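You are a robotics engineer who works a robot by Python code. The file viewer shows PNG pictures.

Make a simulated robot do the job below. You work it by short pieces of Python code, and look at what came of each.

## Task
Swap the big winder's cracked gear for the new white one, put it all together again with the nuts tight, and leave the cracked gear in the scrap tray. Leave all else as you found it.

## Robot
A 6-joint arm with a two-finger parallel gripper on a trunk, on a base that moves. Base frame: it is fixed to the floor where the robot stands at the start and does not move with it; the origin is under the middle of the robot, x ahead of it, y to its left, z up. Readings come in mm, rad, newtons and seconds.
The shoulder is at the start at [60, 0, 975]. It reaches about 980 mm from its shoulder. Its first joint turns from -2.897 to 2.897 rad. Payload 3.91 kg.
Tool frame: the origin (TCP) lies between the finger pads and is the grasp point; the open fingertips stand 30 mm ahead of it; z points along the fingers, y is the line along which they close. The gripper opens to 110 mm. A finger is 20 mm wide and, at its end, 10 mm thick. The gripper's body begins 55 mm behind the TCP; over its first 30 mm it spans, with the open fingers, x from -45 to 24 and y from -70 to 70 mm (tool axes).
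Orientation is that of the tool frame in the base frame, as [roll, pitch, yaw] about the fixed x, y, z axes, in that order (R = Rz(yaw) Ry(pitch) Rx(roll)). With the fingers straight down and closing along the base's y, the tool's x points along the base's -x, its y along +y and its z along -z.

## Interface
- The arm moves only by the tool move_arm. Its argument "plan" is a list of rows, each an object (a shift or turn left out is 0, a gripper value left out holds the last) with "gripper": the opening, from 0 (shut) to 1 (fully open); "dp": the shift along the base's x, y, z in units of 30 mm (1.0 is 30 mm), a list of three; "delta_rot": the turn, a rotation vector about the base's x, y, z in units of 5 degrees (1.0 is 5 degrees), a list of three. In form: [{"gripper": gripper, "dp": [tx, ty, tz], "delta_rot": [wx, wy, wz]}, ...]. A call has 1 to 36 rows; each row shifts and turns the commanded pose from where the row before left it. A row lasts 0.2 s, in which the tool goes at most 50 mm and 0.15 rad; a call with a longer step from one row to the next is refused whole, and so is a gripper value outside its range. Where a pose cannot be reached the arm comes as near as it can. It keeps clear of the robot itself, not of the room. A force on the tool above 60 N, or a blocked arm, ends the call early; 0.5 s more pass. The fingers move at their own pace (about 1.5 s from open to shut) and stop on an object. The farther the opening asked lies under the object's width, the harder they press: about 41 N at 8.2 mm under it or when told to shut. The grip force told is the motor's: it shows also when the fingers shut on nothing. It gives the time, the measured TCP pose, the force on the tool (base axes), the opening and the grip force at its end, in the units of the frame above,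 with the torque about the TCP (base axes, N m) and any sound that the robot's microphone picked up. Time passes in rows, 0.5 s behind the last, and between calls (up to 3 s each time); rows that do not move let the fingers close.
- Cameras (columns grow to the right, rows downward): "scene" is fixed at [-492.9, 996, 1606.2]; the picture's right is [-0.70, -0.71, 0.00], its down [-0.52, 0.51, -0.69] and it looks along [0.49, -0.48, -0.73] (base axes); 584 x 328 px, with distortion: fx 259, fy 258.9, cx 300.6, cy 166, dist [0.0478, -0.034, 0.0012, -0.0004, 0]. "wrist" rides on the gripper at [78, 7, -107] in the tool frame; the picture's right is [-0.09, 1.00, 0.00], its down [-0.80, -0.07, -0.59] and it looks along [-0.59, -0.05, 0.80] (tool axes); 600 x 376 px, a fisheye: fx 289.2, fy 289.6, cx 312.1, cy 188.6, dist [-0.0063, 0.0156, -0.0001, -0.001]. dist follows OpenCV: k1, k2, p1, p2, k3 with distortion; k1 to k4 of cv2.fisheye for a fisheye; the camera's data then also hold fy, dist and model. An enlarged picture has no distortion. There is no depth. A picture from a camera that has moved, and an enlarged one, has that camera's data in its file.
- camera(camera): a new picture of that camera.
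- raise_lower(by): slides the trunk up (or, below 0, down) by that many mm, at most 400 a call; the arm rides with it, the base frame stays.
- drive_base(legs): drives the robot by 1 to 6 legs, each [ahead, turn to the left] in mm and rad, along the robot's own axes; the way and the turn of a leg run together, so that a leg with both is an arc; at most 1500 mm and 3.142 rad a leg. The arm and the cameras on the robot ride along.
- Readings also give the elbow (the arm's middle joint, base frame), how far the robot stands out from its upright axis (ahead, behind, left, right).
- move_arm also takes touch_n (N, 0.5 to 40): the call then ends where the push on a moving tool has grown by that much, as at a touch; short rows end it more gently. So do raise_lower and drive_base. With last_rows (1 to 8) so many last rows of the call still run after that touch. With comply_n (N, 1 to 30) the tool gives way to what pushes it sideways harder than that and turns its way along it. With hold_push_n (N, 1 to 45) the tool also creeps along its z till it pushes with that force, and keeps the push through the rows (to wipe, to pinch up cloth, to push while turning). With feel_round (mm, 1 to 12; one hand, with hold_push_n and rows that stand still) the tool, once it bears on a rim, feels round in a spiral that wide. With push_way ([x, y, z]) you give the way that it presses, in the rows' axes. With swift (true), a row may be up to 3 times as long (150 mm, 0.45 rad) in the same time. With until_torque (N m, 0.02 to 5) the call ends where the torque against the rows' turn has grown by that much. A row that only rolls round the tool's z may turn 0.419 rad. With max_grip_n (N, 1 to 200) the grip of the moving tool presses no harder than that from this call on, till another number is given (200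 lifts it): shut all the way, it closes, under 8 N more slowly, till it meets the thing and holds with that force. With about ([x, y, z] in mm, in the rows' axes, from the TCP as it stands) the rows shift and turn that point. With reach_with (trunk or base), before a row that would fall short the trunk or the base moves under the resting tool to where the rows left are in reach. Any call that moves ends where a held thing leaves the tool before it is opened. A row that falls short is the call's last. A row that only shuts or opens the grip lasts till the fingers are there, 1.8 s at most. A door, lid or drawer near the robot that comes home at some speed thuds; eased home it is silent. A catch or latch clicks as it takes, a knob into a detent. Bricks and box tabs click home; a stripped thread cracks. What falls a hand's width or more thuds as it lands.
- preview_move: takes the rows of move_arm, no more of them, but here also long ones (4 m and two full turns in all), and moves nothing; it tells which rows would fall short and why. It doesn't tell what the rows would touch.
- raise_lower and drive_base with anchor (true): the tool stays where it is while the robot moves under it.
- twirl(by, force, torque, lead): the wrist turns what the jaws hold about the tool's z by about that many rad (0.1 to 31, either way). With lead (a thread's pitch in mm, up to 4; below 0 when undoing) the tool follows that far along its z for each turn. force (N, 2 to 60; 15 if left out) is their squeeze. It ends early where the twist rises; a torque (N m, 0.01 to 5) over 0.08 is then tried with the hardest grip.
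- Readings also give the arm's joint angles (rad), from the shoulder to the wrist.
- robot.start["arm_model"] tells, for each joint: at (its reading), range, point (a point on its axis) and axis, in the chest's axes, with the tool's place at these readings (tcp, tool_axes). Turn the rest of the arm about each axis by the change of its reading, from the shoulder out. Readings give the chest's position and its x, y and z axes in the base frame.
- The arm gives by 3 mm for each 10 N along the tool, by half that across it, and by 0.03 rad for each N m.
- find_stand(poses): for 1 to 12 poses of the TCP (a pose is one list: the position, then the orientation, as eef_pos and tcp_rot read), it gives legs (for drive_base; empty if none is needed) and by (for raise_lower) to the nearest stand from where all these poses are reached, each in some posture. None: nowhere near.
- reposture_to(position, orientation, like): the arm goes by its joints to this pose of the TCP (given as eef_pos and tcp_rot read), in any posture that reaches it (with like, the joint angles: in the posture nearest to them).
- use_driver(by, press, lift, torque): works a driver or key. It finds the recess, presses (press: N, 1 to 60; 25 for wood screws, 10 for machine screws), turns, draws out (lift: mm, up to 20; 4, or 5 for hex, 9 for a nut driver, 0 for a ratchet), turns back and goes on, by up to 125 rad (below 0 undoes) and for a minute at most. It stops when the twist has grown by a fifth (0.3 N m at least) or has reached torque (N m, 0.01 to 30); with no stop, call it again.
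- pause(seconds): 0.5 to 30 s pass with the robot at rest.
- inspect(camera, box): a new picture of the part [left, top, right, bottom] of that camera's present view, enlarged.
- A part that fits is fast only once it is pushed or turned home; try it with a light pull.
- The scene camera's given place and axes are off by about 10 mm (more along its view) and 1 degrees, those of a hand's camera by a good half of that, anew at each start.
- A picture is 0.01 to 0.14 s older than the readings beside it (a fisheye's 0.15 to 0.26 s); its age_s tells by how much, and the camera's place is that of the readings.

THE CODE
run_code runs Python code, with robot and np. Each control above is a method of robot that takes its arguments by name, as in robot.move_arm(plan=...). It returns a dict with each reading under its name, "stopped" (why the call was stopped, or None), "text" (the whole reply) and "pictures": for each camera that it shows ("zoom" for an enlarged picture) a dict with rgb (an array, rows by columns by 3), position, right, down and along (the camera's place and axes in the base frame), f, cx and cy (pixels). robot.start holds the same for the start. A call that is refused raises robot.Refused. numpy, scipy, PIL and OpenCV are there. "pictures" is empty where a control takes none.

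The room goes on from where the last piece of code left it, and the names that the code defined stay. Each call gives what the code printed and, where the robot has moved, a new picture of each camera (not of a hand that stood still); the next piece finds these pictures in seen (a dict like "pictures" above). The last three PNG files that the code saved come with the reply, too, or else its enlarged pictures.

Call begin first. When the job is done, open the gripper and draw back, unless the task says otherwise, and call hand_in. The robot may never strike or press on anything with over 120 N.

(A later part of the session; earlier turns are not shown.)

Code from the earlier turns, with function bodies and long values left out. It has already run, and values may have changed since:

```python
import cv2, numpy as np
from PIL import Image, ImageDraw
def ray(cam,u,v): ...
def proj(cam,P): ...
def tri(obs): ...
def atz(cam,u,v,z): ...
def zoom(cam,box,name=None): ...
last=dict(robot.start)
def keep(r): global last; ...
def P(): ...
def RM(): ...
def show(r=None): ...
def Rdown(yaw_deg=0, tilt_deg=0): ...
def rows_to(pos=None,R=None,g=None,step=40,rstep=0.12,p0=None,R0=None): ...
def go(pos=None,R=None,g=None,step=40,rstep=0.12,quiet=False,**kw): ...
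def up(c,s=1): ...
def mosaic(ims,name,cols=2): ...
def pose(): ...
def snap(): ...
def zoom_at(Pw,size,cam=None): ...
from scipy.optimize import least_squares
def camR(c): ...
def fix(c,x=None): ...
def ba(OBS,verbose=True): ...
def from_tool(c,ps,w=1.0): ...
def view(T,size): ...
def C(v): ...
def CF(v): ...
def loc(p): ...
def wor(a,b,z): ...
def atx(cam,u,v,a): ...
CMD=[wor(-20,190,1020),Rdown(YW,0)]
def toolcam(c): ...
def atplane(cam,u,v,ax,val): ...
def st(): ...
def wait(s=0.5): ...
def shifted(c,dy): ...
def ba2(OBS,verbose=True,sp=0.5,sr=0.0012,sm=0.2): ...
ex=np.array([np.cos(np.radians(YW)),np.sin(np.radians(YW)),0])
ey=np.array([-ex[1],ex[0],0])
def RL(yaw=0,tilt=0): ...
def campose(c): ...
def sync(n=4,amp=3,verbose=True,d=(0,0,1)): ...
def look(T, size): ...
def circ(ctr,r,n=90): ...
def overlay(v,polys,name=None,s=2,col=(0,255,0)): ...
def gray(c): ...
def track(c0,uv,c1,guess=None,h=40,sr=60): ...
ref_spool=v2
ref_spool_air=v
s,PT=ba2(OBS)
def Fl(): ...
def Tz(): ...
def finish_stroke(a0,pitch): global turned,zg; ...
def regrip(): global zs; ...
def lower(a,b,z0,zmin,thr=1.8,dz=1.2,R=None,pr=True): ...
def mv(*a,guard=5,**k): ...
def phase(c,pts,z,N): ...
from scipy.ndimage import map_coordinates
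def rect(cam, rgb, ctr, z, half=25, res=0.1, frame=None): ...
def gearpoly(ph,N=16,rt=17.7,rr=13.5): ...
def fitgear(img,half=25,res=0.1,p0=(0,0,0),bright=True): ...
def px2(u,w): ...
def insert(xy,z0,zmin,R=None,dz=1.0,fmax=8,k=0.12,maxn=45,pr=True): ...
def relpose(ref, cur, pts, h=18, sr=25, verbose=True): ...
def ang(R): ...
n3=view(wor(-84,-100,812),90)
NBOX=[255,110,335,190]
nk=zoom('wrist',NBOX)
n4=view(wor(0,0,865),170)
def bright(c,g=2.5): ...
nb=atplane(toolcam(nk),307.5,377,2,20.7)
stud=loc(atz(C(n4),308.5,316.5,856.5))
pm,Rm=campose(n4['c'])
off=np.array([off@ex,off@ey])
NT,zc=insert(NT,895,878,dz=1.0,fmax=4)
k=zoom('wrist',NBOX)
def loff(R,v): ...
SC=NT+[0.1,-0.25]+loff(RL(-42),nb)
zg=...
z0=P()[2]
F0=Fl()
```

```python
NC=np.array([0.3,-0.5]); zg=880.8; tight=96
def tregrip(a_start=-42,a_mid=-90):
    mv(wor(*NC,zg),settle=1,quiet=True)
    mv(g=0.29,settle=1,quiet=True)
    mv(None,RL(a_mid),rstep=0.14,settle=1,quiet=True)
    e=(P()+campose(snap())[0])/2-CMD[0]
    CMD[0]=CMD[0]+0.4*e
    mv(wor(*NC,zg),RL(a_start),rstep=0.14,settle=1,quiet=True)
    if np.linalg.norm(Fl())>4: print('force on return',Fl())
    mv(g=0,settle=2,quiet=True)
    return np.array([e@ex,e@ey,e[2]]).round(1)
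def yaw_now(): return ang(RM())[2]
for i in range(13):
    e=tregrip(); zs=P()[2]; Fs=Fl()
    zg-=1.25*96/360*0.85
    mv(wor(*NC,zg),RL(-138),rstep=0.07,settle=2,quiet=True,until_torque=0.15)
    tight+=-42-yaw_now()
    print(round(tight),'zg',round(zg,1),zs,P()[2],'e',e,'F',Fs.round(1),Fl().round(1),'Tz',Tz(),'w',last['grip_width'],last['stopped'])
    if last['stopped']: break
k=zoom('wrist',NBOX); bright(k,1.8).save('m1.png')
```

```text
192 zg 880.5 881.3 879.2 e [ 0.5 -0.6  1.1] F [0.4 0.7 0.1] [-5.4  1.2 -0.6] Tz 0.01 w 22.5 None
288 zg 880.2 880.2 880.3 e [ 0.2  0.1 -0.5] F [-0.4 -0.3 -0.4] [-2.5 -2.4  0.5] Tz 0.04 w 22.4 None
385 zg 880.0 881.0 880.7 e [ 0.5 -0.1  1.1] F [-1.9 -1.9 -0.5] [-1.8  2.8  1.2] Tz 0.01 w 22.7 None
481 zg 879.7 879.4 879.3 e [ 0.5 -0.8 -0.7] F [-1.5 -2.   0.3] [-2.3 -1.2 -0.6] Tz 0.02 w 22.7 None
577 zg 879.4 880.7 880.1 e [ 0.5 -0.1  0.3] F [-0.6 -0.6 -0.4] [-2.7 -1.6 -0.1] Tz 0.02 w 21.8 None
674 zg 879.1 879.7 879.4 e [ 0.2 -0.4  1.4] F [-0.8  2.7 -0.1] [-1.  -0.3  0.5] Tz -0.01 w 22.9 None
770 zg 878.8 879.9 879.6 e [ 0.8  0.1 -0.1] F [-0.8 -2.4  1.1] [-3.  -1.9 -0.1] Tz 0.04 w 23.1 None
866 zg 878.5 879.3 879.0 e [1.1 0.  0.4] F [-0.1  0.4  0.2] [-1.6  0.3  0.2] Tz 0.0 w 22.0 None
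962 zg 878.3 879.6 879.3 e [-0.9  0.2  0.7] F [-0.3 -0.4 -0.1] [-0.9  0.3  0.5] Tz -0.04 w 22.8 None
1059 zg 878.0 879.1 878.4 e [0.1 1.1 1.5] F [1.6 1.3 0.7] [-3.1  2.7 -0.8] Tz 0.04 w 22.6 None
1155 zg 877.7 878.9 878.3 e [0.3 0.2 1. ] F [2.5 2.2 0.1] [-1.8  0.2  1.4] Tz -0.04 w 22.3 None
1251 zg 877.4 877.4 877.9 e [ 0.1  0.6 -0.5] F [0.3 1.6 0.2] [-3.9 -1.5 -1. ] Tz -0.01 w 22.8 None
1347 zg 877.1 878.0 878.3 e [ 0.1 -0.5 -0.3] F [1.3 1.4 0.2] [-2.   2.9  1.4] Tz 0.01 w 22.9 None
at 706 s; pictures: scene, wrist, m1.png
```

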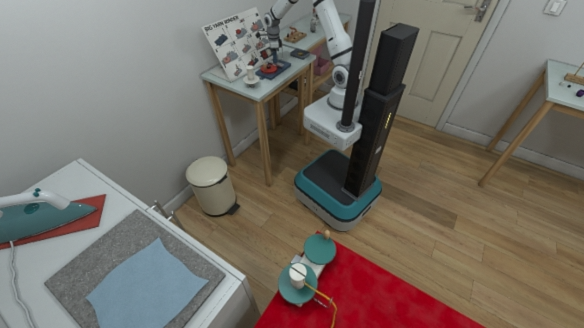

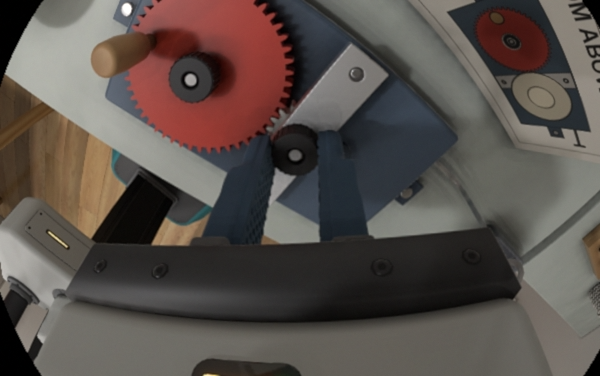

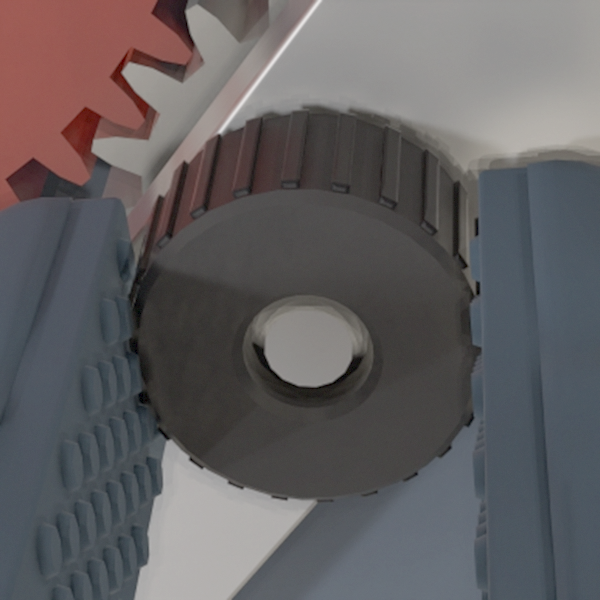

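```python
def mT(n=3):
    t=[Tz()]
    for _ in range(n): keep(robot.pause(seconds=0.5)); t.append(Tz())
    return float(np.mean(t))
def fine(a0,a1,lim,big=8,small=2.5):
    a=a0; T=0
    while a>a1+0.01:
        a=max(a1,a-(big if T<0.06 else small))
        mv(None,RL(a),rstep=0.05,settle=2,quiet=True); T=Tz()
        if T>0.06: T=mT(2)
        print(round(a,1),yaw_now(),round(T,3),Fl().round(1),last['stopped'] or '', [l for l in last['text'].split('\n') if 'sound' in l or 'heard' in l] or '')
        if T>=lim: return True,a
    return False,a
zg=877.0
for i in range(3):
    tregrip(); done,a=fine(-42,-138,0.22); tight+=-42-a; print('total',tight)
    if done: break
```

```text
-50 -50.09 0.02 [-0.3  2.7 -0.1]  
-58 -57.94 0.0 [-0.9  4.3  1.3]  
-66 -66.3 0.03 [-1.7  3.   0.4]  
-74 -74.15 0.03 [-1.6  3.8  1. ]  
-82 -82.0 0.06 [-1.6  3.1  1.4]  
-84.5 -84.52 0.02 [-1.5  2.2  3.9]  
-92.5 -92.6 -0.04 [1.7 4.5 0.9]  
-100.5 -100.85 0.0 [-2.6  2.6  4.3]  
-108.5 -108.58 0.06 [-1.   3.4  1.5]  
-111.0 -110.93 0.02 [-0.9  3.3  1.3]  
-119.0 -119.07 0.06 [-0.1  3.6  0.1]  
-121.5 -121.65 0.09 [-1.9  2.6  0.1]  
-124.0 -123.94 0.11 [-1.2  3.3  1.2]  
-126.5 -126.8 0.09 [-1.1  3.2  0.2]  
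-129.0 -129.1 0.113 [-1.8  3.6  0.3]  
-131.5 -131.62 0.117 [-1.8  3.6  2.5]  
-134.0 -134.14 0.13 [-2.3  3.1  0.8]  
-136.5 -136.54 0.137 [-1.8  3.9  0.6]  
-138 -138.03 0.15 [-1.3  3.4  1.7]  
total 1443.12
-50 -49.91 0.19 [2.8 1.9 0.9]  
-52.5 -52.38 0.223 [-0.2 -0.4  0.3]  
total 1453.62
at 747 s; pictures: scene, wrist
```

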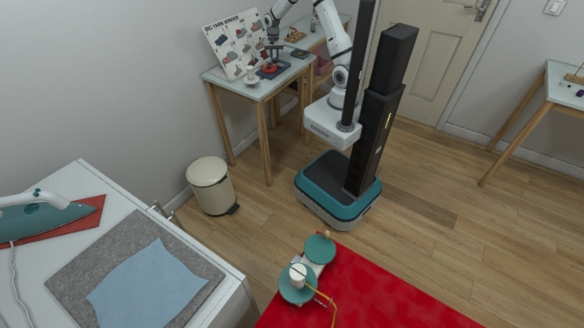

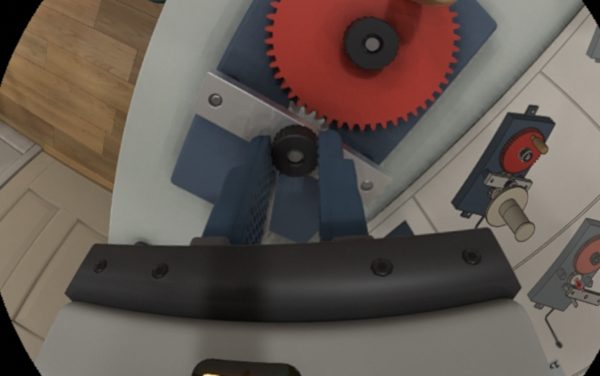

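```python
done,a=fine(-52.5,-70,0.27,big=2.5)
mv(None,RL(a+0.5),settle=1)
mv(g=0.29,settle=2)
mv(None,RL(-90),rstep=0.14,settle=1)
mv(wor(*NC,945),step=10,settle=2,touch_n=5)
t1=view(wor(0,25,850),200)
overlay(t1,[[PT[k_]] for k_ in 'ABCNS'],'m1.png',s=1)
print('handle',loc(PT['A']))
```

```text
-55.0 -54.96 0.197 [-0.9  0.1  0.7]  
-57.5 -57.36 0.207 [-0.9 -0.1  0.3]  
-60.0 -60.11 0.193 [-0.4 -0.4  0.5]  
-62.5 -62.58 0.177 [-1.5 -0.3 -0.9]  
-65.0 -64.98 0.243 [-0.  -0.2 -0.4]  
-67.5 -67.62 0.22 [-0.6  0.  -0.5]  
-70 -70.02 0.18 [-1.9 -0.1 -0.4]  
t 759.3 loc [  0.8  -1.2 876.6] cmd [  0.3  -0.5 877. ] rot [ -0.16   0.04 -70.02] F [-1.7  0.1  0.2] T [0.   0.   0.03] w 22.9 gf 40.6 stop None
t 760.3 loc [  1.8  -0.9 877.6] cmd [  0.3  -0.5 877. ] rot [ -0.16   0.04 -70.02] F [-0.5  0.4  0.5] T [ 0.01 -0.    0.02] w 31.5 gf 0.0 stop None
t 761.3 loc [ -0.1  -1.  876.3] cmd [  0.3  -0.5 877. ] rot [ -0.39   0.21 -90.36] F [-0.3 -0.1 -1.1] T [-0.    0.04 -0.01] w 31.5 gf 0.1 stop None
t 764.8 loc [  0.9  -2.3 945. ] cmd [  0.3  -0.5 945. ] rot [ -0.3    0.12 -90.19] F [-0.4 -0.1  0.8] T [ 0.02  0.03 -0.02] w 31.5 gf 0.1 stop None
handle [  0.147  63.861 848.105]
at 765 s; pictures: scene, wrist, m1.png
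```

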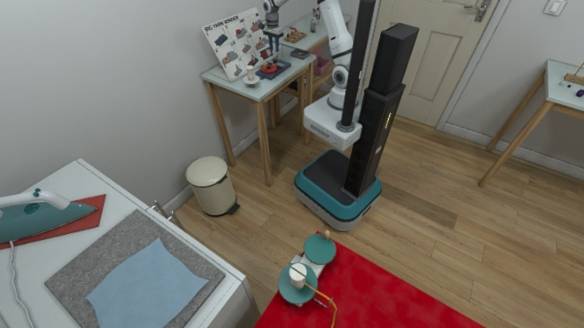

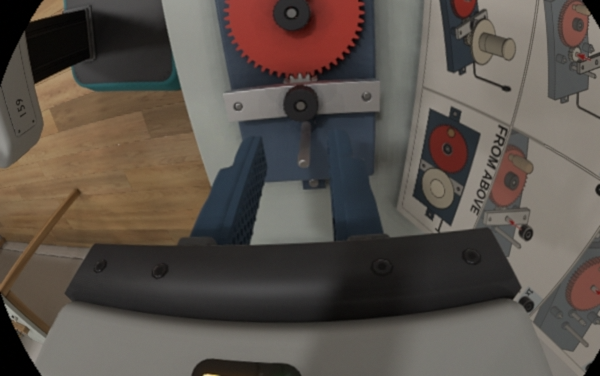

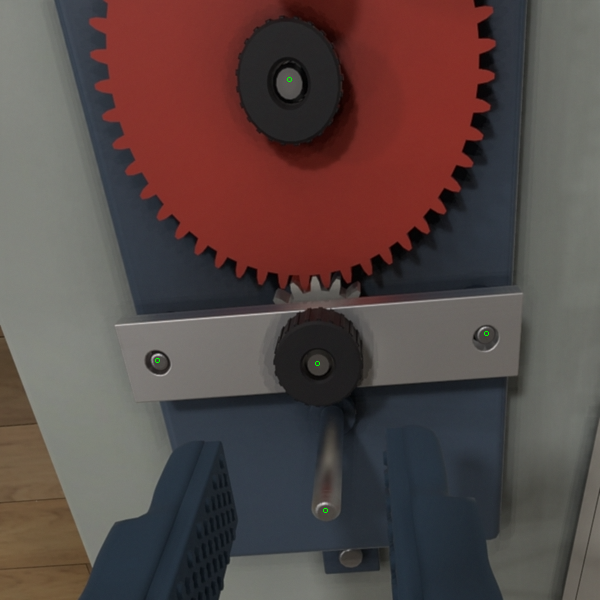

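```python
mv(wor(*NC,877),step=10,settle=2,touch_n=5)
mv(None,RL(-86),settle=1)
mv(g=0,settle=3)
ims=[]; recs=[]
def rec():
    keep(robot.pause(seconds=0.5)); f=snap(); k=zoom('wrist',[245,105,345,205]); c=fix(from_tool(k,pose(),0.5))
    im=rect(c,np.array(bright(k,2.0)),(0.2,-0.8),858,half=18,res=0.06); recs.append((yaw_now(),Tz(),k,c,im)); return im
rec()
for a in (-88,-90,-92,-94):
    r=mv(None,RL(a),rstep=0.05,settle=2); rec(); print(Tz())
print(r['text'])
mosaic([bright(x[2],2.0) for x in (recs[0],recs[2],recs[3],recs[4])],'m1.png',2)
```

```text
t 768.6 loc [  1.9  -1.4 877.4] cmd [  0.3  -0.5 877. ] rot [ -0.3    0.12 -90.19] F [ 0.5  0.1 -0.3] T [ 0.03 -0.03  0.01] w 31.5 gf 0.0 stop None
t 769.2 loc [  2.1  -1.5 877. ] cmd [  0.3  -0.5 877. ] rot [ -0.34   0.15 -86.01] F [-0.7 -0.4  0.3] T [ 0.02 -0.    0.01] w 31.5 gf 0.2 stop None
t 770.5 loc [  1.1  -2.4 877.9] cmd [  0.3  -0.5 877. ] rot [ -0.43   0.15 -86.12] F [-3.5 -1.2  0.2] T [ 0.03  0.03 -0.03] w 22.6 gf 40.9 stop None
t 771.7 loc [  1.   -2.3 877.9] cmd [  0.3  -0.5 877. ] rot [ -0.52   0.24 -87.84] F [-3.4 -0.8  1.2] T [ 0.01 -0.05  0.1 ] w 22.6 gf 40.8 stop None
0.01
t 772.9 loc [  0.7  -2.2 877.8] cmd [  0.3  -0.5 877. ] rot [ -0.29  -0.25 -90.19] F [-0.4 -0.4  3.7] T [0.01 0.01 0.06] w 22.5 gf 40.9 stop None
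0.0
t 774.1 loc [  0.7  -2.2 877.8] cmd [  0.3  -0.5 877. ] rot [ -0.16  -0.2  -91.97] F [-1.2 -0.7  2.6] T [-0.01  0.07  0.18] w 22.2 gf 40.4 stop None
0.15
t 775.3 loc [  0.7  -2.5 877.8] cmd [  0.3  -0.5 877. ] rot [ -0.12   0.03 -93.63] F [-2.5 -0.6  3.8] T [-0.05 -0.04  0.2 ] w 22.2 gf 41.0 stop None
0.13
t: 775.3
eef_pos: [701.2, -1.9, 877.8]
tcp_rot: [-3.14, 0.001, 1.716]
contact_force: [-2.3, -1.1, 3.8]
mean force: [-0.53, -0.47, 3.49]
wrist_torque: [-0.04, -0.05, 0.2]
grip_width: 22.2
gripper_force: 41.0
joint angles: [0.002, 0.52, 0.0, 1.787, 0.0, 0.838, 1.424]
elbow: [399.1, -2.4, 1302.3]
joints allow a turn about the tool's z of: [1.571, -4.363]
trunk travel left (down, up): [-400.0, 210.0]
robot x, y, heading: [110.0, -0.3, 0.003]
stands out: [649.0, 260.0, 263.0, 263.0]
chest position: [110.2, 0.1, 975.4]
chest axes: [[1.0, 0.0, 0.0001], [0.0, 1.0, 0.0], [-0.0001, 0.0, 1.0]]
at 776 s; pictures: scene, wrist, m1.png
```

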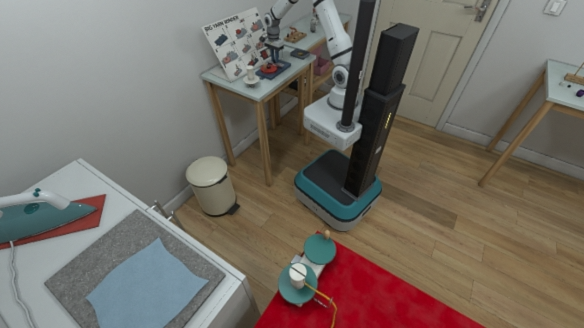

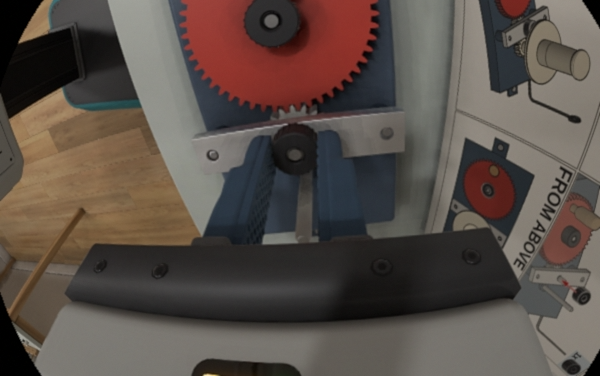

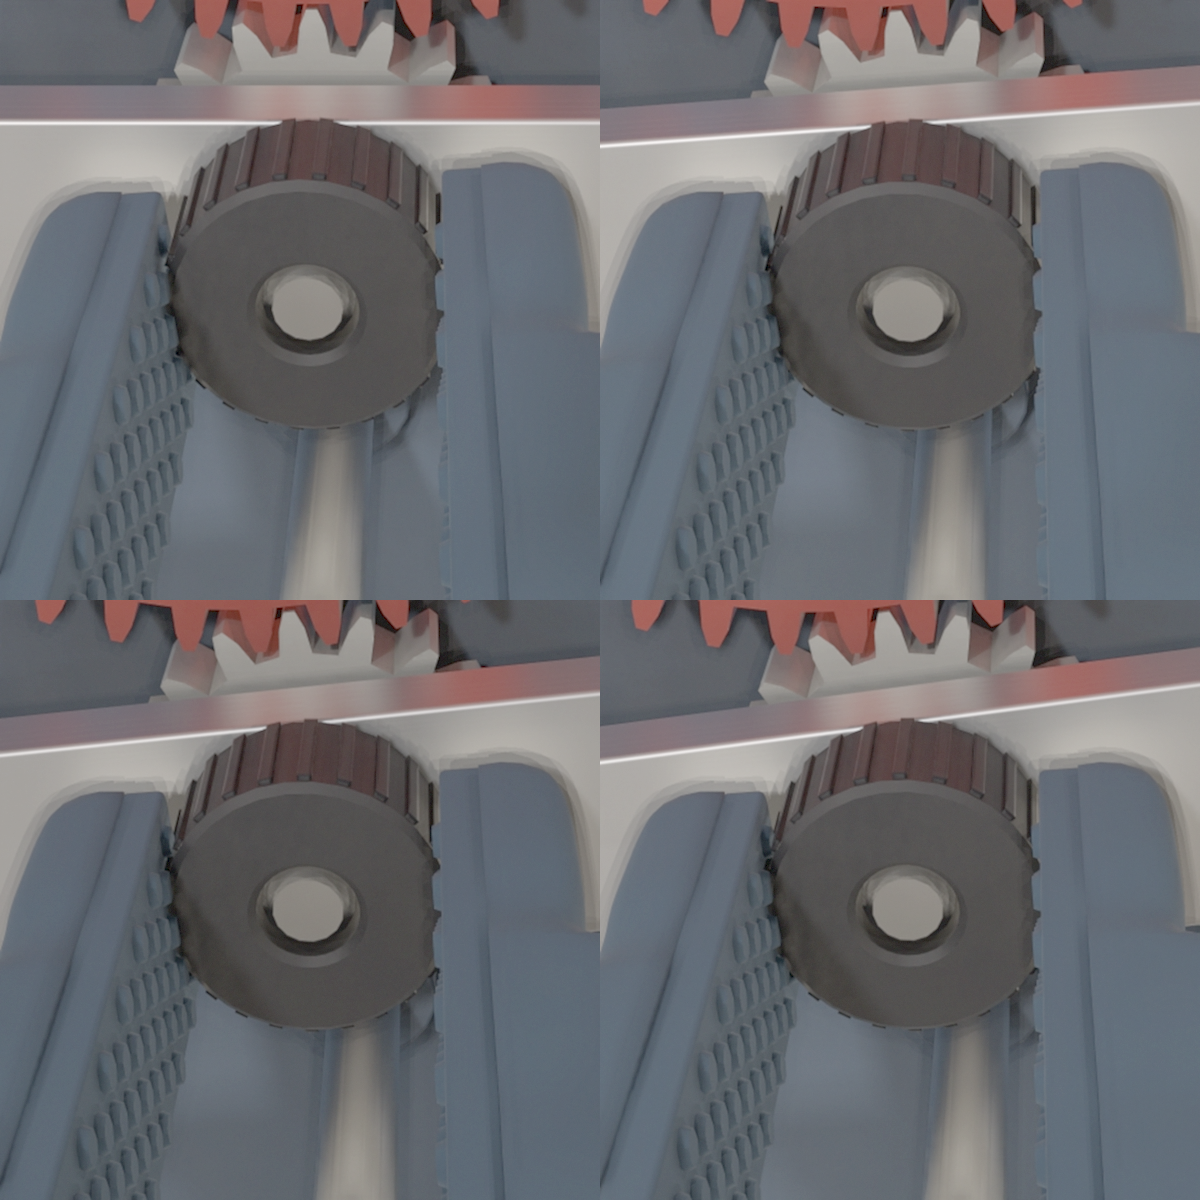

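```python
mv(g=0.29,settle=2)
mv(wor(*NC,935),step=10,settle=1,touch_n=5)
mv(wor(0,63.3,935),RL(-82),g=0.31,settle=2)
mv(wor(0,63.3,869),step=8,settle=2,touch_n=4)
k0=zoom('wrist',[215,75,375,235])
if not last['stopped']:
    mv(g=0,settle=3)
    ks=[zoom('wrist',[245,105,345,205])]
    for a in (-85,-88,-91,-94,-97):
        mv(None,RL(a),rstep=0.05,settle=2); ks.append(zoom('wrist',[245,105,345,205]))
    mosaic([bright(k0,1.5)]+[bright(x,2.0) for x in (ks[0],ks[2],ks[3],ks[4],ks[5])],'m1.png',3)
```

```text
t 777.0 loc [  0.3  -1.5 876.7] cmd [  0.3  -0.5 877. ] rot [ -0.2    0.22 -94.43] F [ 0.1 -0.   0.1] T [-0.03 -0.01  0.02] w 32.2 gf 0.0 stop None
t 779.8 loc [  1.4  -1.8 935.3] cmd [  0.3  -0.5 935. ] rot [ -0.11   0.12 -94.43] F [ 0.3 -0.2  0.3] T [ 0.02  0.01 -0.01] w 32.2 gf 0.1 stop None
t 780.8 loc [  0.4  61.2 934.7] cmd [ -0.   63.3 935. ] rot [ -0.25   0.05 -82.11] F [ 0.2 -0.2  0.1] T [ 0.02 -0.    0.  ] w 33.9 gf 0.0 stop None
t 783.9 loc [  0.9  63.2 869.2] cmd [ -0.   63.3 869. ] rot [ -0.25  -0.03 -82.17] F [ 1.  -0.5 -0.1] T [ 0.01 -0.   -0.02] w 33.9 gf 0.1 stop None
t 785.3 loc [  0.2  63.4 870.3] cmd [ -0.   63.3 869. ] rot [ -0.34   0.05 -82.17] F [-2.7 -0.6 -0.4] T [ 0.    0.06 -0.01] w 22.8 gf 41.2 stop None
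t 786.2 loc [  0.2  63.1 870.3] cmd [ -0.   63.3 869. ] rot [ -0.26   0.24 -84.92] F [-3.1  1.3  0.5] T [ 0.02 -0.04  0.06] w 22.2 gf 40.8 stop None
t 787.1 loc [ -0.1  61.8 870.9] cmd [ -0.   63.3 869. ] rot [ -0.34   0.24 -87.96] F [-0.1  0.9 -0.1] T [-0.02  0.05  0.16] w 22.2 gf 40.8 stop None
t 788.0 loc [ -0.1  61.7 871. ] cmd [ -0.   63.3 869. ] rot [ -0.3    0.21 -90.54] F [-1.6 -0.3 -0.4] T [ 0.01 -0.02  0.37] w 22.2 gf 40.8 stop None
t 788.9 loc [ -0.2  61.5 871. ] cmd [ -0.   63.3 869. ] rot [ -0.25   0.26 -93.29] F [-1.7 -0.4 -0.1] T [-0.01  0.1   0.5 ] w 22.3 gf 41.3 stop None
t 789.8 loc [ -0.4  61.4 871. ] cmd [ -0.   63.3 869. ] rot [ -0.25   0.18 -96.32] F [-0.9 -1.5 -0.2] T [-0.02 -0.04  0.54] w 22.4 gf 41.1 stop None
at 790 s; pictures: scene, wrist, m1.png
```

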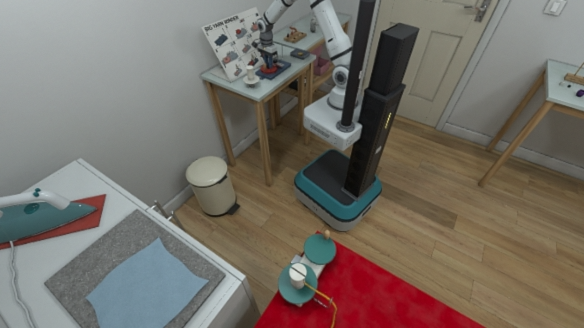

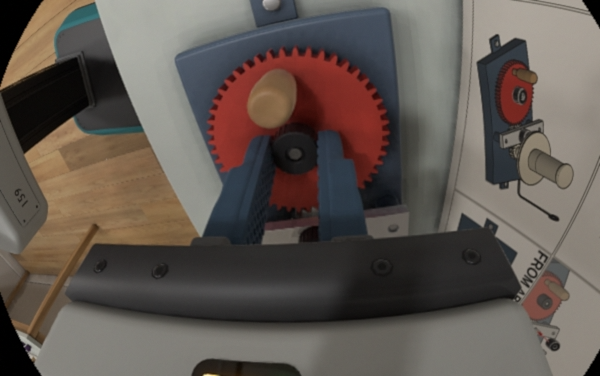

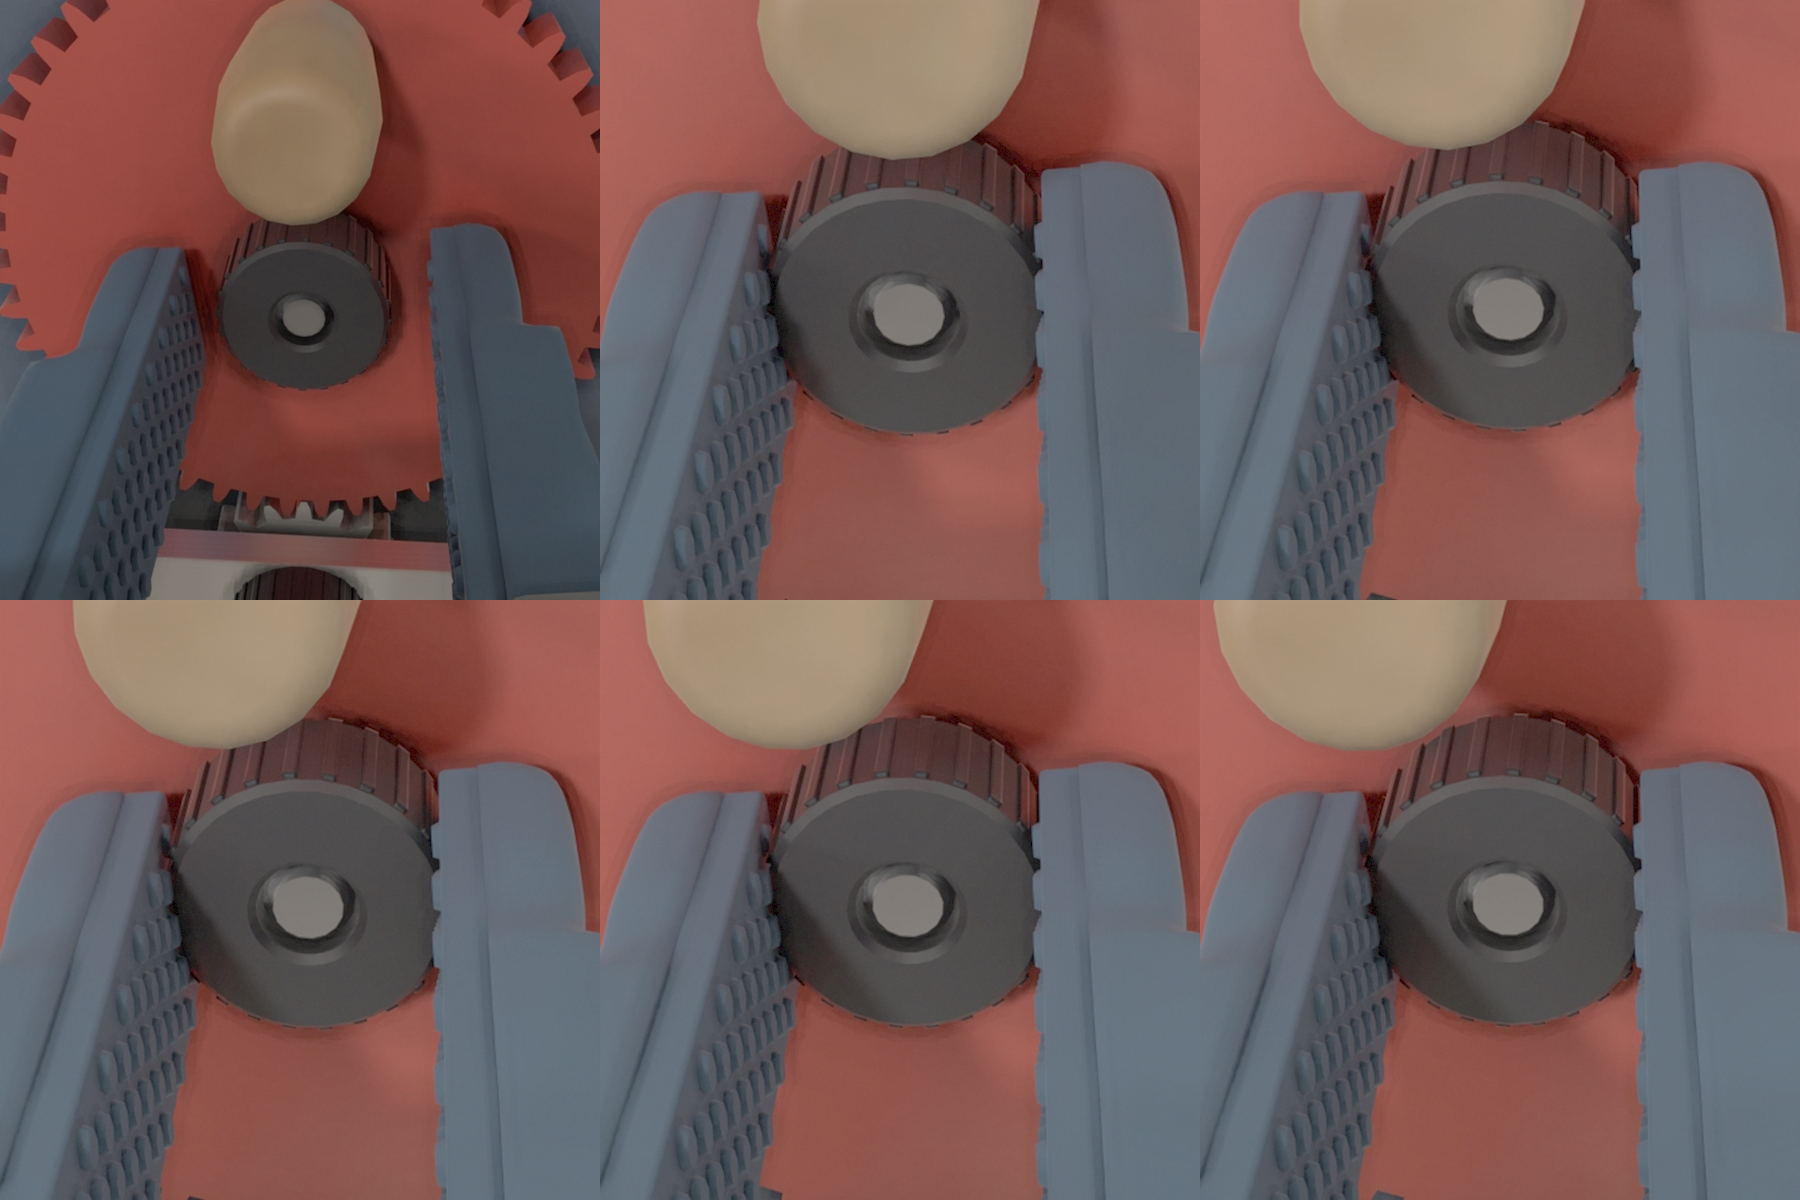

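```python
mv(g=0.3,settle=2)
mv(wor(0,63.3,935),step=10,settle=1,touch_n=5)
mv(wor(*NC,935),RL(-60),g=0.29,settle=2)
sync(3)
mv(wor(0.3,-1.0,876.5),RL(-60),step=8,settle=2,touch_n=4)
mv(g=0,settle=3)
RB=[245,105,345,205]
def ribs(k):
    # phase of the 24 ribs round the top edge, in the tool frame (degrees, anticlockwise from above)
    tcam=toolcam(k); G=cv2.GaussianBlur(gray(k),(0,0),0.8); th=np.radians(np.arange(-50,50.1,0.5)); prof=[]
    ctr=np.array([-0.3,-0.3])
    for t in th:
        q=np.array([proj(tcam,[ctr[0]+12*np.cos(t),ctr[1]+12*np.sin(t),z_]) for z_ in np.arange(23,29,0.5)])
        prof.append(map_coordinates(G,[q[:,1],q[:,0]],order=1).mean())
    return np.array(prof)
ks=[zoom('wrist',RB)]; ys=[yaw_now()]
for a in np.arange(-63,-100,-3.0):
    mv(None,RL(a),rstep=0.05,settle=2); ks.append(zoom('wrist',RB)); ys.append(yaw_now())
    if Tz()>0.36: break
strip=Image.new('RGB',(900,90*len(ks)))
for i,k in enumerate(ks): strip.paste(bright(k,2.0).crop((160,145,460,205)).resize((900,180)).crop((0,50,900,140)),(0,90*i))
strip.save('m1.png'); print(ys)
```

```text
t 790.8 loc [  0.8  61.5 869.9] cmd [ -0.   63.3 869. ] rot [ -0.2    0.13 -97.3 ] F [-0.6  0.2  0.7] T [-0.04 -0.    0.01] w 33.5 gf 0.0 stop None
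t 794.1 loc [ -1.7  62.8 936. ] cmd [ -0.   63.3 935. ] rot [ -0.29   0.23 -97.3 ] F [-0.4  0.3 -0.3] T [ 0.    0.01 -0.01] w 33.5 gf 0.1 stop None
t 796.0 loc [  0.9  -2.3 935.9] cmd [  0.3  -0.5 935. ] rot [ -0.14  -0.06 -60.11] F [ 0.2  0.2 -0.4] T [-0.01  0.03  0.03] w 32.5 gf 0.1 stop None
sync off [ 0.44 -0.44  0.07] sd [0.58 0.54 0.39] eef-cam [ 0.22 -0.34  0.52] rot [-0.12 -0.01 -0.26] [0.03 0.02 0.03]
t 800.9 loc [  0.1  -1.5 877.6] cmd [  0.3  -1.  876.5] rot [ -0.14  -0.06 -60.23] F [ 0.   0.1 -0.1] T [0.02 0.03 0.  ] w 32.5 gf 0.1 stop None
t 802.3 loc [  0.1  -1.2 876.7] cmd [  0.3  -1.  876.5] rot [ -0.14  -0.06 -60.23] F [1.3 1.4 1. ] T [ 0.01 -0.06  0.05] w 22.2 gf 41.2 stop None
t 803.2 loc [  0.1  -1.2 876.8] cmd [  0.3  -1.  876.5] rot [ -0.26  -0.13 -62.35] F [ 3.2 -0.3 -0.2] T [ 0.01 -0.05  0.18] w 22.2 gf 41.0 stop None
t 804.1 loc [ -0.   -1.2 876.8] cmd [  0.3  -1.  876.5] rot [ -0.2   -0.02 -65.56] F [ 3.   2.1 -0.5] T [ 0.01 -0.03  0.34] w 22.2 gf 41.4 stop None
t 805.0 loc [ -0.   -1.3 876.8] cmd [  0.3  -1.  876.5] rot [ -0.2   -0.01 -68.53] F [-0.5 -0.5  0.8] T [0.14 0.1  0.28] w 22.2 gf 40.6 stop None
t 805.9 loc [ -0.   -1.3 876.8] cmd [  0.3  -1.  876.5] rot [ -0.22  -0.14 -71.57] F [-1.6 -0.1  0.4] T [-0.07  0.06  0.26] w 22.2 gf 41.1 stop None
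t 807.0 loc [ -0.1  -1.3 876.8] cmd [  0.3  -1.  876.5] rot [ -0.15  -0.04 -74.55] F [-2.9  1.   0. ] T [0.01 0.04 0.3 ] w 22.2 gf 40.8 stop None
t 807.8 loc [ -0.3  -1.4 876.8] cmd [  0.3  -1.  876.5] rot [  0.01  -0.25 -77.24] F [ 1.7  2.9 -0.2] T [ 0.05 -0.18  0.33] w 22.2 gf 41.2 stop None
t 808.7 loc [ -0.3  -1.4 876.8] cmd [  0.3  -1.  876.5] rot [  0.05  -0.29 -80.34] F [-1.6  1.3  0.1] T [-0.05 -0.19  0.38] w 22.3 gf 40.6 stop None
[np.float64(-60.23), np.float64(-62.35), np.float64(-65.56), np.float64(-68.53), np.float64(-71.57), np.float64(-74.55), np.float64(-77.24), np.float64(-80.34)]
at 809 s; pictures: scene, wrist, m1.png
```

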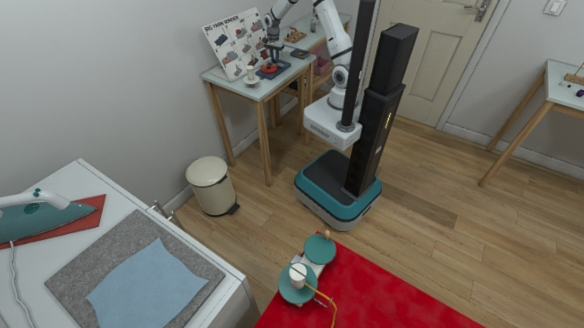

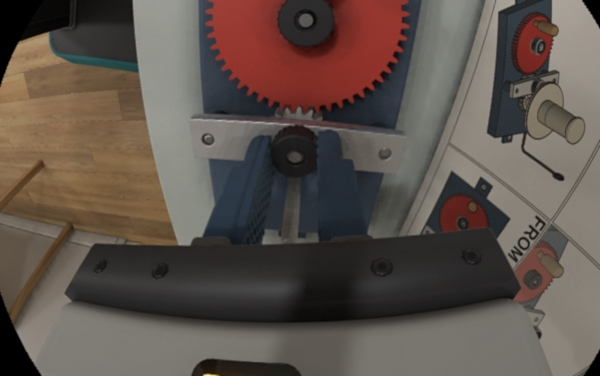

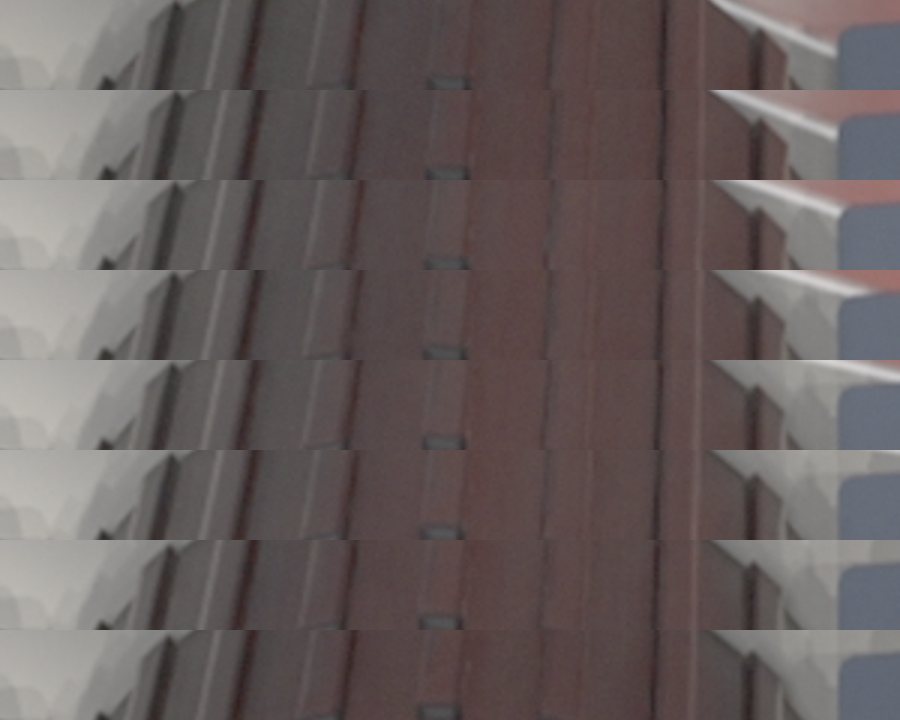

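```python
KNOWN={'stopped','text','t','eef_pos','tcp_rot','contact_force','wrist_torque','grip_width','gripper_force','joint angles','elbow','trunk travel left (down, up)','robot x, y, heading','stands out','chest position','chest axes','pictures','mean force',"joints allow a turn about the tool's z of"}
def keep(r):
    global last
    last=r
    for k_ in r:
        if k_ not in KNOWN: print('  >>',k_,r[k_])
    return r
ks=[zoom('wrist',RB)]
for a in np.arange(-84,-125,-3.0):
    mv(None,RL(a),rstep=0.05,settle=2); ks.append(zoom('wrist',RB))
    if Tz()>0.46: break
strip=Image.new('RGB',(900,75*len(ks)))
for i,k in enumerate(ks): strip.paste(bright(k,2.0).crop((160,145,460,205)).resize((900,180)).crop((0,75,900,150)),(0,75*i))
strip.save('m1.png'); print(last['text'])
```

```text
t 809.6 loc [ -0.4  -1.4 876.8] cmd [  0.3  -1.  876.5] rot [  0.03  -0.11 -83.49] F [-1.4  1.2  0.9] T [-0.08  0.12  0.34] w 22.3 gf 41.0 stop None
t 810.5 loc [ -0.4  -1.4 876.8] cmd [  0.3  -1.  876.5] rot [ -0.25  -0.11 -86.53] F [ 0.4 -2.3  0.2] T [-0.07  0.06  0.32] w 22.3 gf 41.4 stop None
t 811.4 loc [ -0.3  -1.3 876.8] cmd [  0.3  -1.  876.5] rot [ -0.25  -0.11 -89.33] F [ 0.3 -0.6  0.3] T [0.04 0.04 0.3 ] w 22.3 gf 40.9 stop None
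t 812.3 loc [ -0.3  -1.3 876.8] cmd [  0.3  -1.  876.5] rot [ -0.34  -0.01 -92.26] F [ 1.5 -3.5  0.7] T [0.01 0.24 0.3 ] w 22.3 gf 40.8 stop None
t 813.2 loc [ -0.4  -1.4 876.8] cmd [  0.3  -1.  876.5] rot [ -0.3    0.04 -95.29] F [ 0.3 -3.1  0.5] T [-0.    0.12  0.4 ] w 22.3 gf 41.2 stop None
t 814.1 loc [ -0.4  -1.4 876.8] cmd [  0.3  -1.  876.5] rot [ -0.29   0.14 -98.21] F [ 1.3 -2.5 -0.1] T [0.07 0.08 0.45] w 22.3 gf 41.5 stop None
t 815.1 loc [ -0.5  -1.3 876.8] cmd [  0.3  -1.  876.5] rot [  -0.16    0.09 -101.14] F [ 0.2 -2.9  0.4] T [0.07 0.11 0.53] w 22.4 gf 41.0 stop None
t: 815.1
eef_pos: [699.8, -1.0, 876.8]
tcp_rot: [-3.139, 0.001, 1.585]
contact_force: [0.8, -2.8, 0.4]
mean force: [1.77, -2.57, 0.34]
wrist_torque: [0.05, 0.12, 0.53]
grip_width: 22.4
gripper_force: 41.0
joint angles: [0.0, 0.518, 0.0, 1.792, -0.003, 0.833, 1.559]
elbow: [402.8, 0.4, 1303.3]
joints allow a turn about the tool's z of: [1.396, -4.538]
trunk travel left (down, up): [-400.0, 210.0]
robot x, y, heading: [110.0, -0.3, 0.003]
stands out: [647.0, 260.0, 263.0, 263.0]
chest position: [110.7, 0.4, 975.8]
chest axes: [[1.0, 0.0, -0.0005], [0.0, 1.0, 0.0002], [0.0005, -0.0002, 1.0]]
at 815 s; pictures: scene, wrist, m1.png
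```

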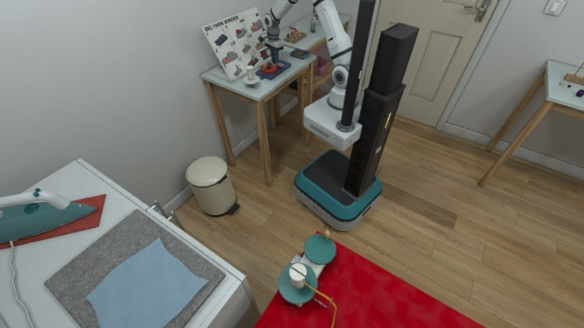

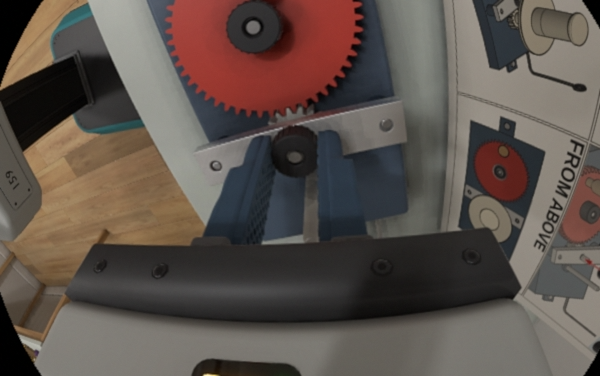

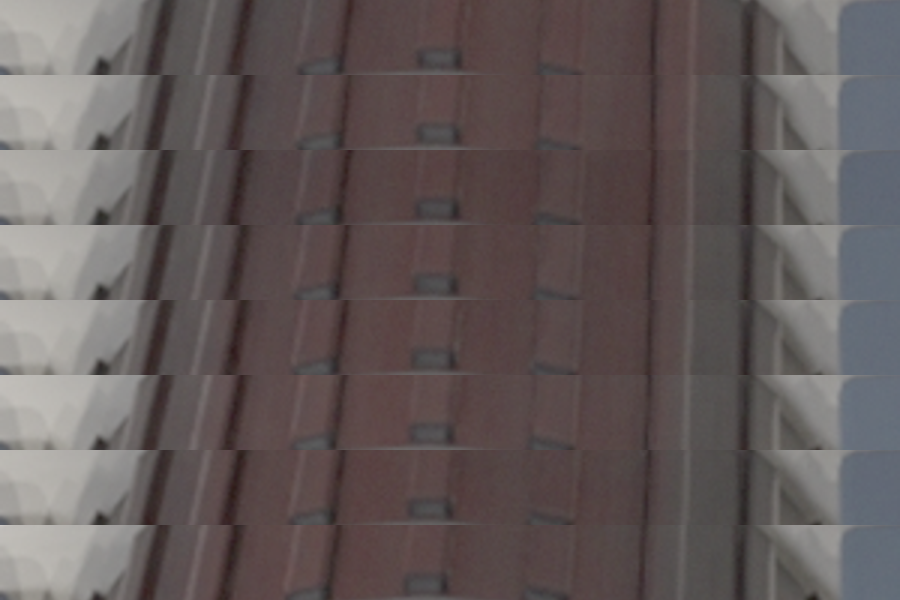

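```python
mv(g=0.29,settle=2)
mv(wor(0.3,-1,945),step=10,settle=1,touch_n=5)
mv(wor(0,-1,990),RL(-45),settle=1)
mv(wor(0,-20,985),RL(0),g=0.6,settle=2)
f1=view(wor(0,-10,850),130)
p,im=None,None
mv(wor(-10,234.5,990),step=25,settle=1)
sync(4); mv(wor(-10,234.5,965),RL(0),settle=2)
s1=view(wor(-10,234.5,870),190)
overlay(s1,[circ(wor(-10,234.5,911),20),circ(wor(-10,234.5,846),45)],'m1.png')
Image.fromarray(f1['zoom']['rgb']).save('m2.png')
```

```text
t 816.3 loc [ -0.8  -0.7 878. ] cmd [  0.3  -1.  876.5] rot [  -0.21    0.05 -101.94] F [ 0.2 -0.6 -0.2] T [-0.01 -0.02 -0.03] w 32.4 gf 0.1 stop None
t 819.6 loc [  1.    0.7 946.3] cmd [  0.3  -1.  945. ] rot [  -0.21    0.05 -101.94] F [ 0.1 -0.2 -0.4] T [0.   0.01 0.01] w 32.4 gf 0.1 stop None
t 822.0 loc [  0.6  -0.9 990.8] cmd [  0.  -1. 990.] rot [ -0.21  -0.1  -45.22] F [-0.6 -0.3 -0.5] T [-0.01 -0.02  0.01] w 32.4 gf 0.1 stop None
t 823.9 loc [  0.3 -21.5 985.3] cmd [ -0. -20. 985.] rot [-0.02 -0.06 -0.06] F [-0.   0.9  0.2] T [-0.03 -0.01 -0.02] w 66.3 gf 0.0 stop None
t 827.1 loc [ -8.9 231.8 992.3] cmd [-10.  234.5 990. ] rot [-0.02 -0.06 -0.17] F [0.9 0.  0.3] T [-0.01 -0.02  0.  ] w 66.3 gf 0.1 stop None
sync off [-0.45 -2.46  1.87] sd [0.63 0.64 0.45] eef-cam [-0.64 -0.49  0.47] rot [ 0.02 -0.1  -0.14] [0.03 0.05 0.05]
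t 830.6 loc [-11.  237.3 965.5] cmd [-10.  234.5 965. ] rot [-0.02 -0.06 -0.17] F [-0.2  1.1  0.2] T [-0.01 -0.04  0.02] w 66.3 gf 0.1 stop None
at 831 s; pictures: scene, wrist, m1.png, m2.png
```

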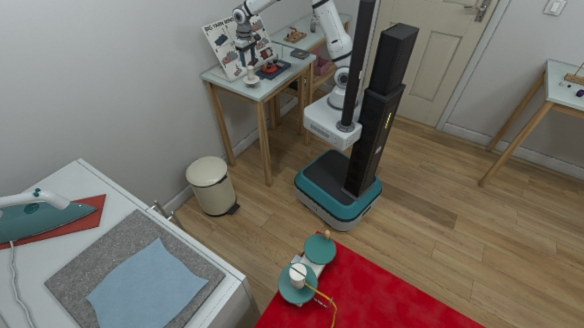

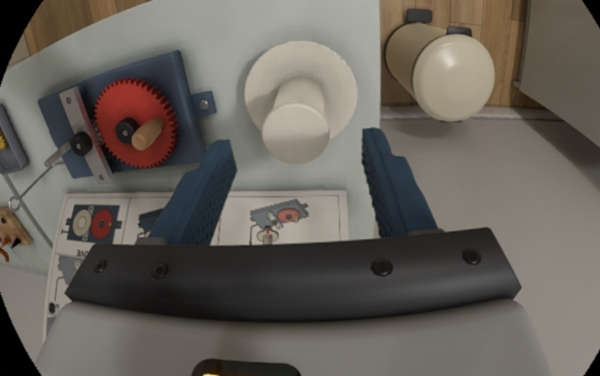

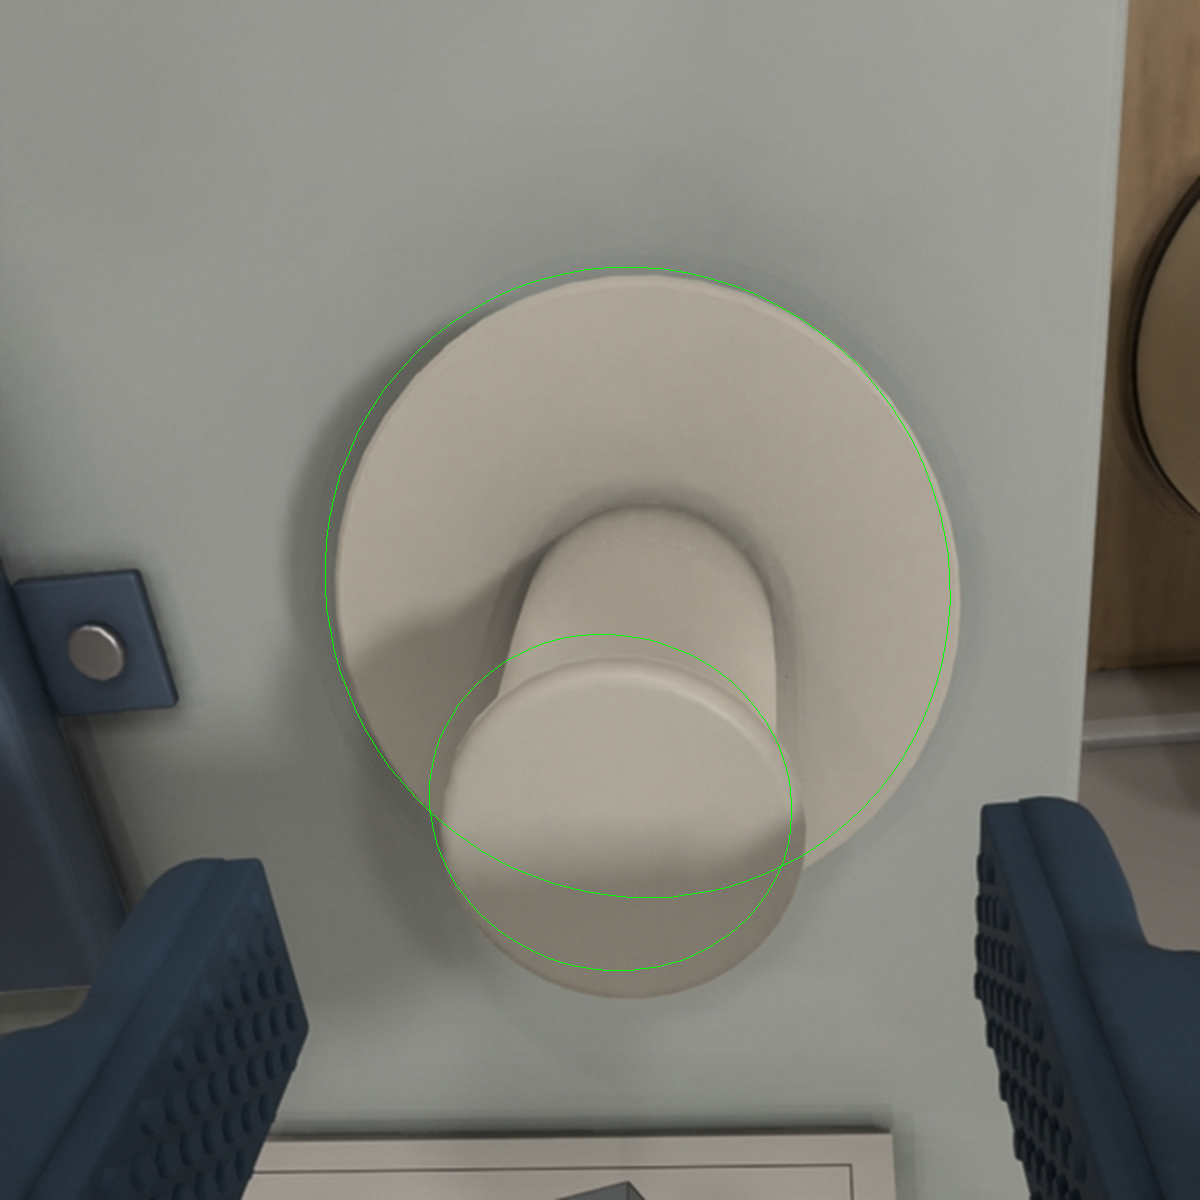

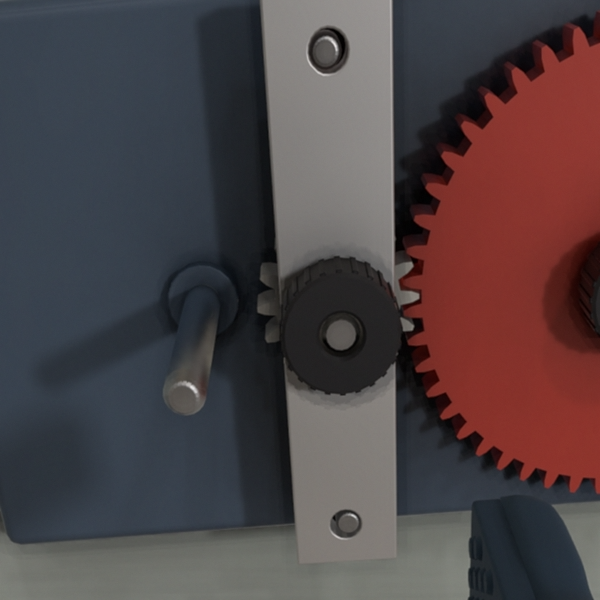

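```python
mv(wor(-9,235.3,915.5),step=10,settle=2,touch_n=4)
def rim(k,ctr,r,z,a0,a1,w=2.5):
    # edge points of a circle (tool frame), found along radial lines
    tcam=toolcam(k); G=cv2.GaussianBlur(gray(k),(0,0),0.8); out=[]
    for t in np.radians(np.arange(a0,a1,4.)):
        rr=np.arange(r-w,r+w,0.05); Pp=np.c_[ctr[0]+rr*np.cos(t),ctr[1]+rr*np.sin(t),np.full_like(rr,z)]
        q=np.array([proj(tcam,p) for p in Pp]); g=map_coordinates(G,[q[:,1],q[:,0]],order=1)
        d=-(g[6:]-g[:-6]); i=d.argmax()+3
        if d.max()>6: out.append(Pp[i,:2])
    Q=np.array(out)
    s=least_squares(lambda x:np.linalg.norm(Q-x[:2],axis=1)-x[2],[*ctr,r],loss='soft_l1',f_scale=0.1)
    return s.x,len(Q),np.median(np.abs(s.fun))
SBOX=[205,30,405,230]
k=zoom('wrist',SBOX)
for nm,c in (('seated',ref_spool['zoom']),('air',ref_spool_air['zoom']),('now',k)):
    print(nm,'flange',rim(c,(0,0),45,70,-95,95,w=3))
def tov(k,polys):
    im=Image.fromarray(k['rgb']); d=ImageDraw.Draw(im); c=toolcam(k)
    for pl in polys: d.line([tuple(proj(c,p)) for p in pl],fill=(0,255,0))
    return im
def tcirc(x,y,z,r): return [[x+r*np.cos(a),y+r*np.sin(a),z] for a in np.linspace(0,2*np.pi,90)]
mosaic([tov(c,[tcirc(0,0,70,45),tcirc(0,0,2,20)]) for c in (ref_spool_air['zoom'],k)],'m1.png',2)
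```

```text
t 833.7 loc [ -9.5 237.  914.5] cmd [ -9.  235.3 915.5] rot [-0.02 -0.06 -0.17] F [-0.1  0.   0.6] T [-0.04 -0.01  0.03] w 66.3 gf 0.1 stop None
seated flange (array([-1.413, -0.031, 45.115]), 48, np.float64(0.09325098213807337))
air flange (array([-1.047,  0.01 , 45.035]), 46, np.float64(0.08290256988509626))
now flange (array([-0.981, -1.823, 45.403]), 48, np.float64(0.08572307740471174))
at 834 s; pictures: scene, wrist, m1.png
```

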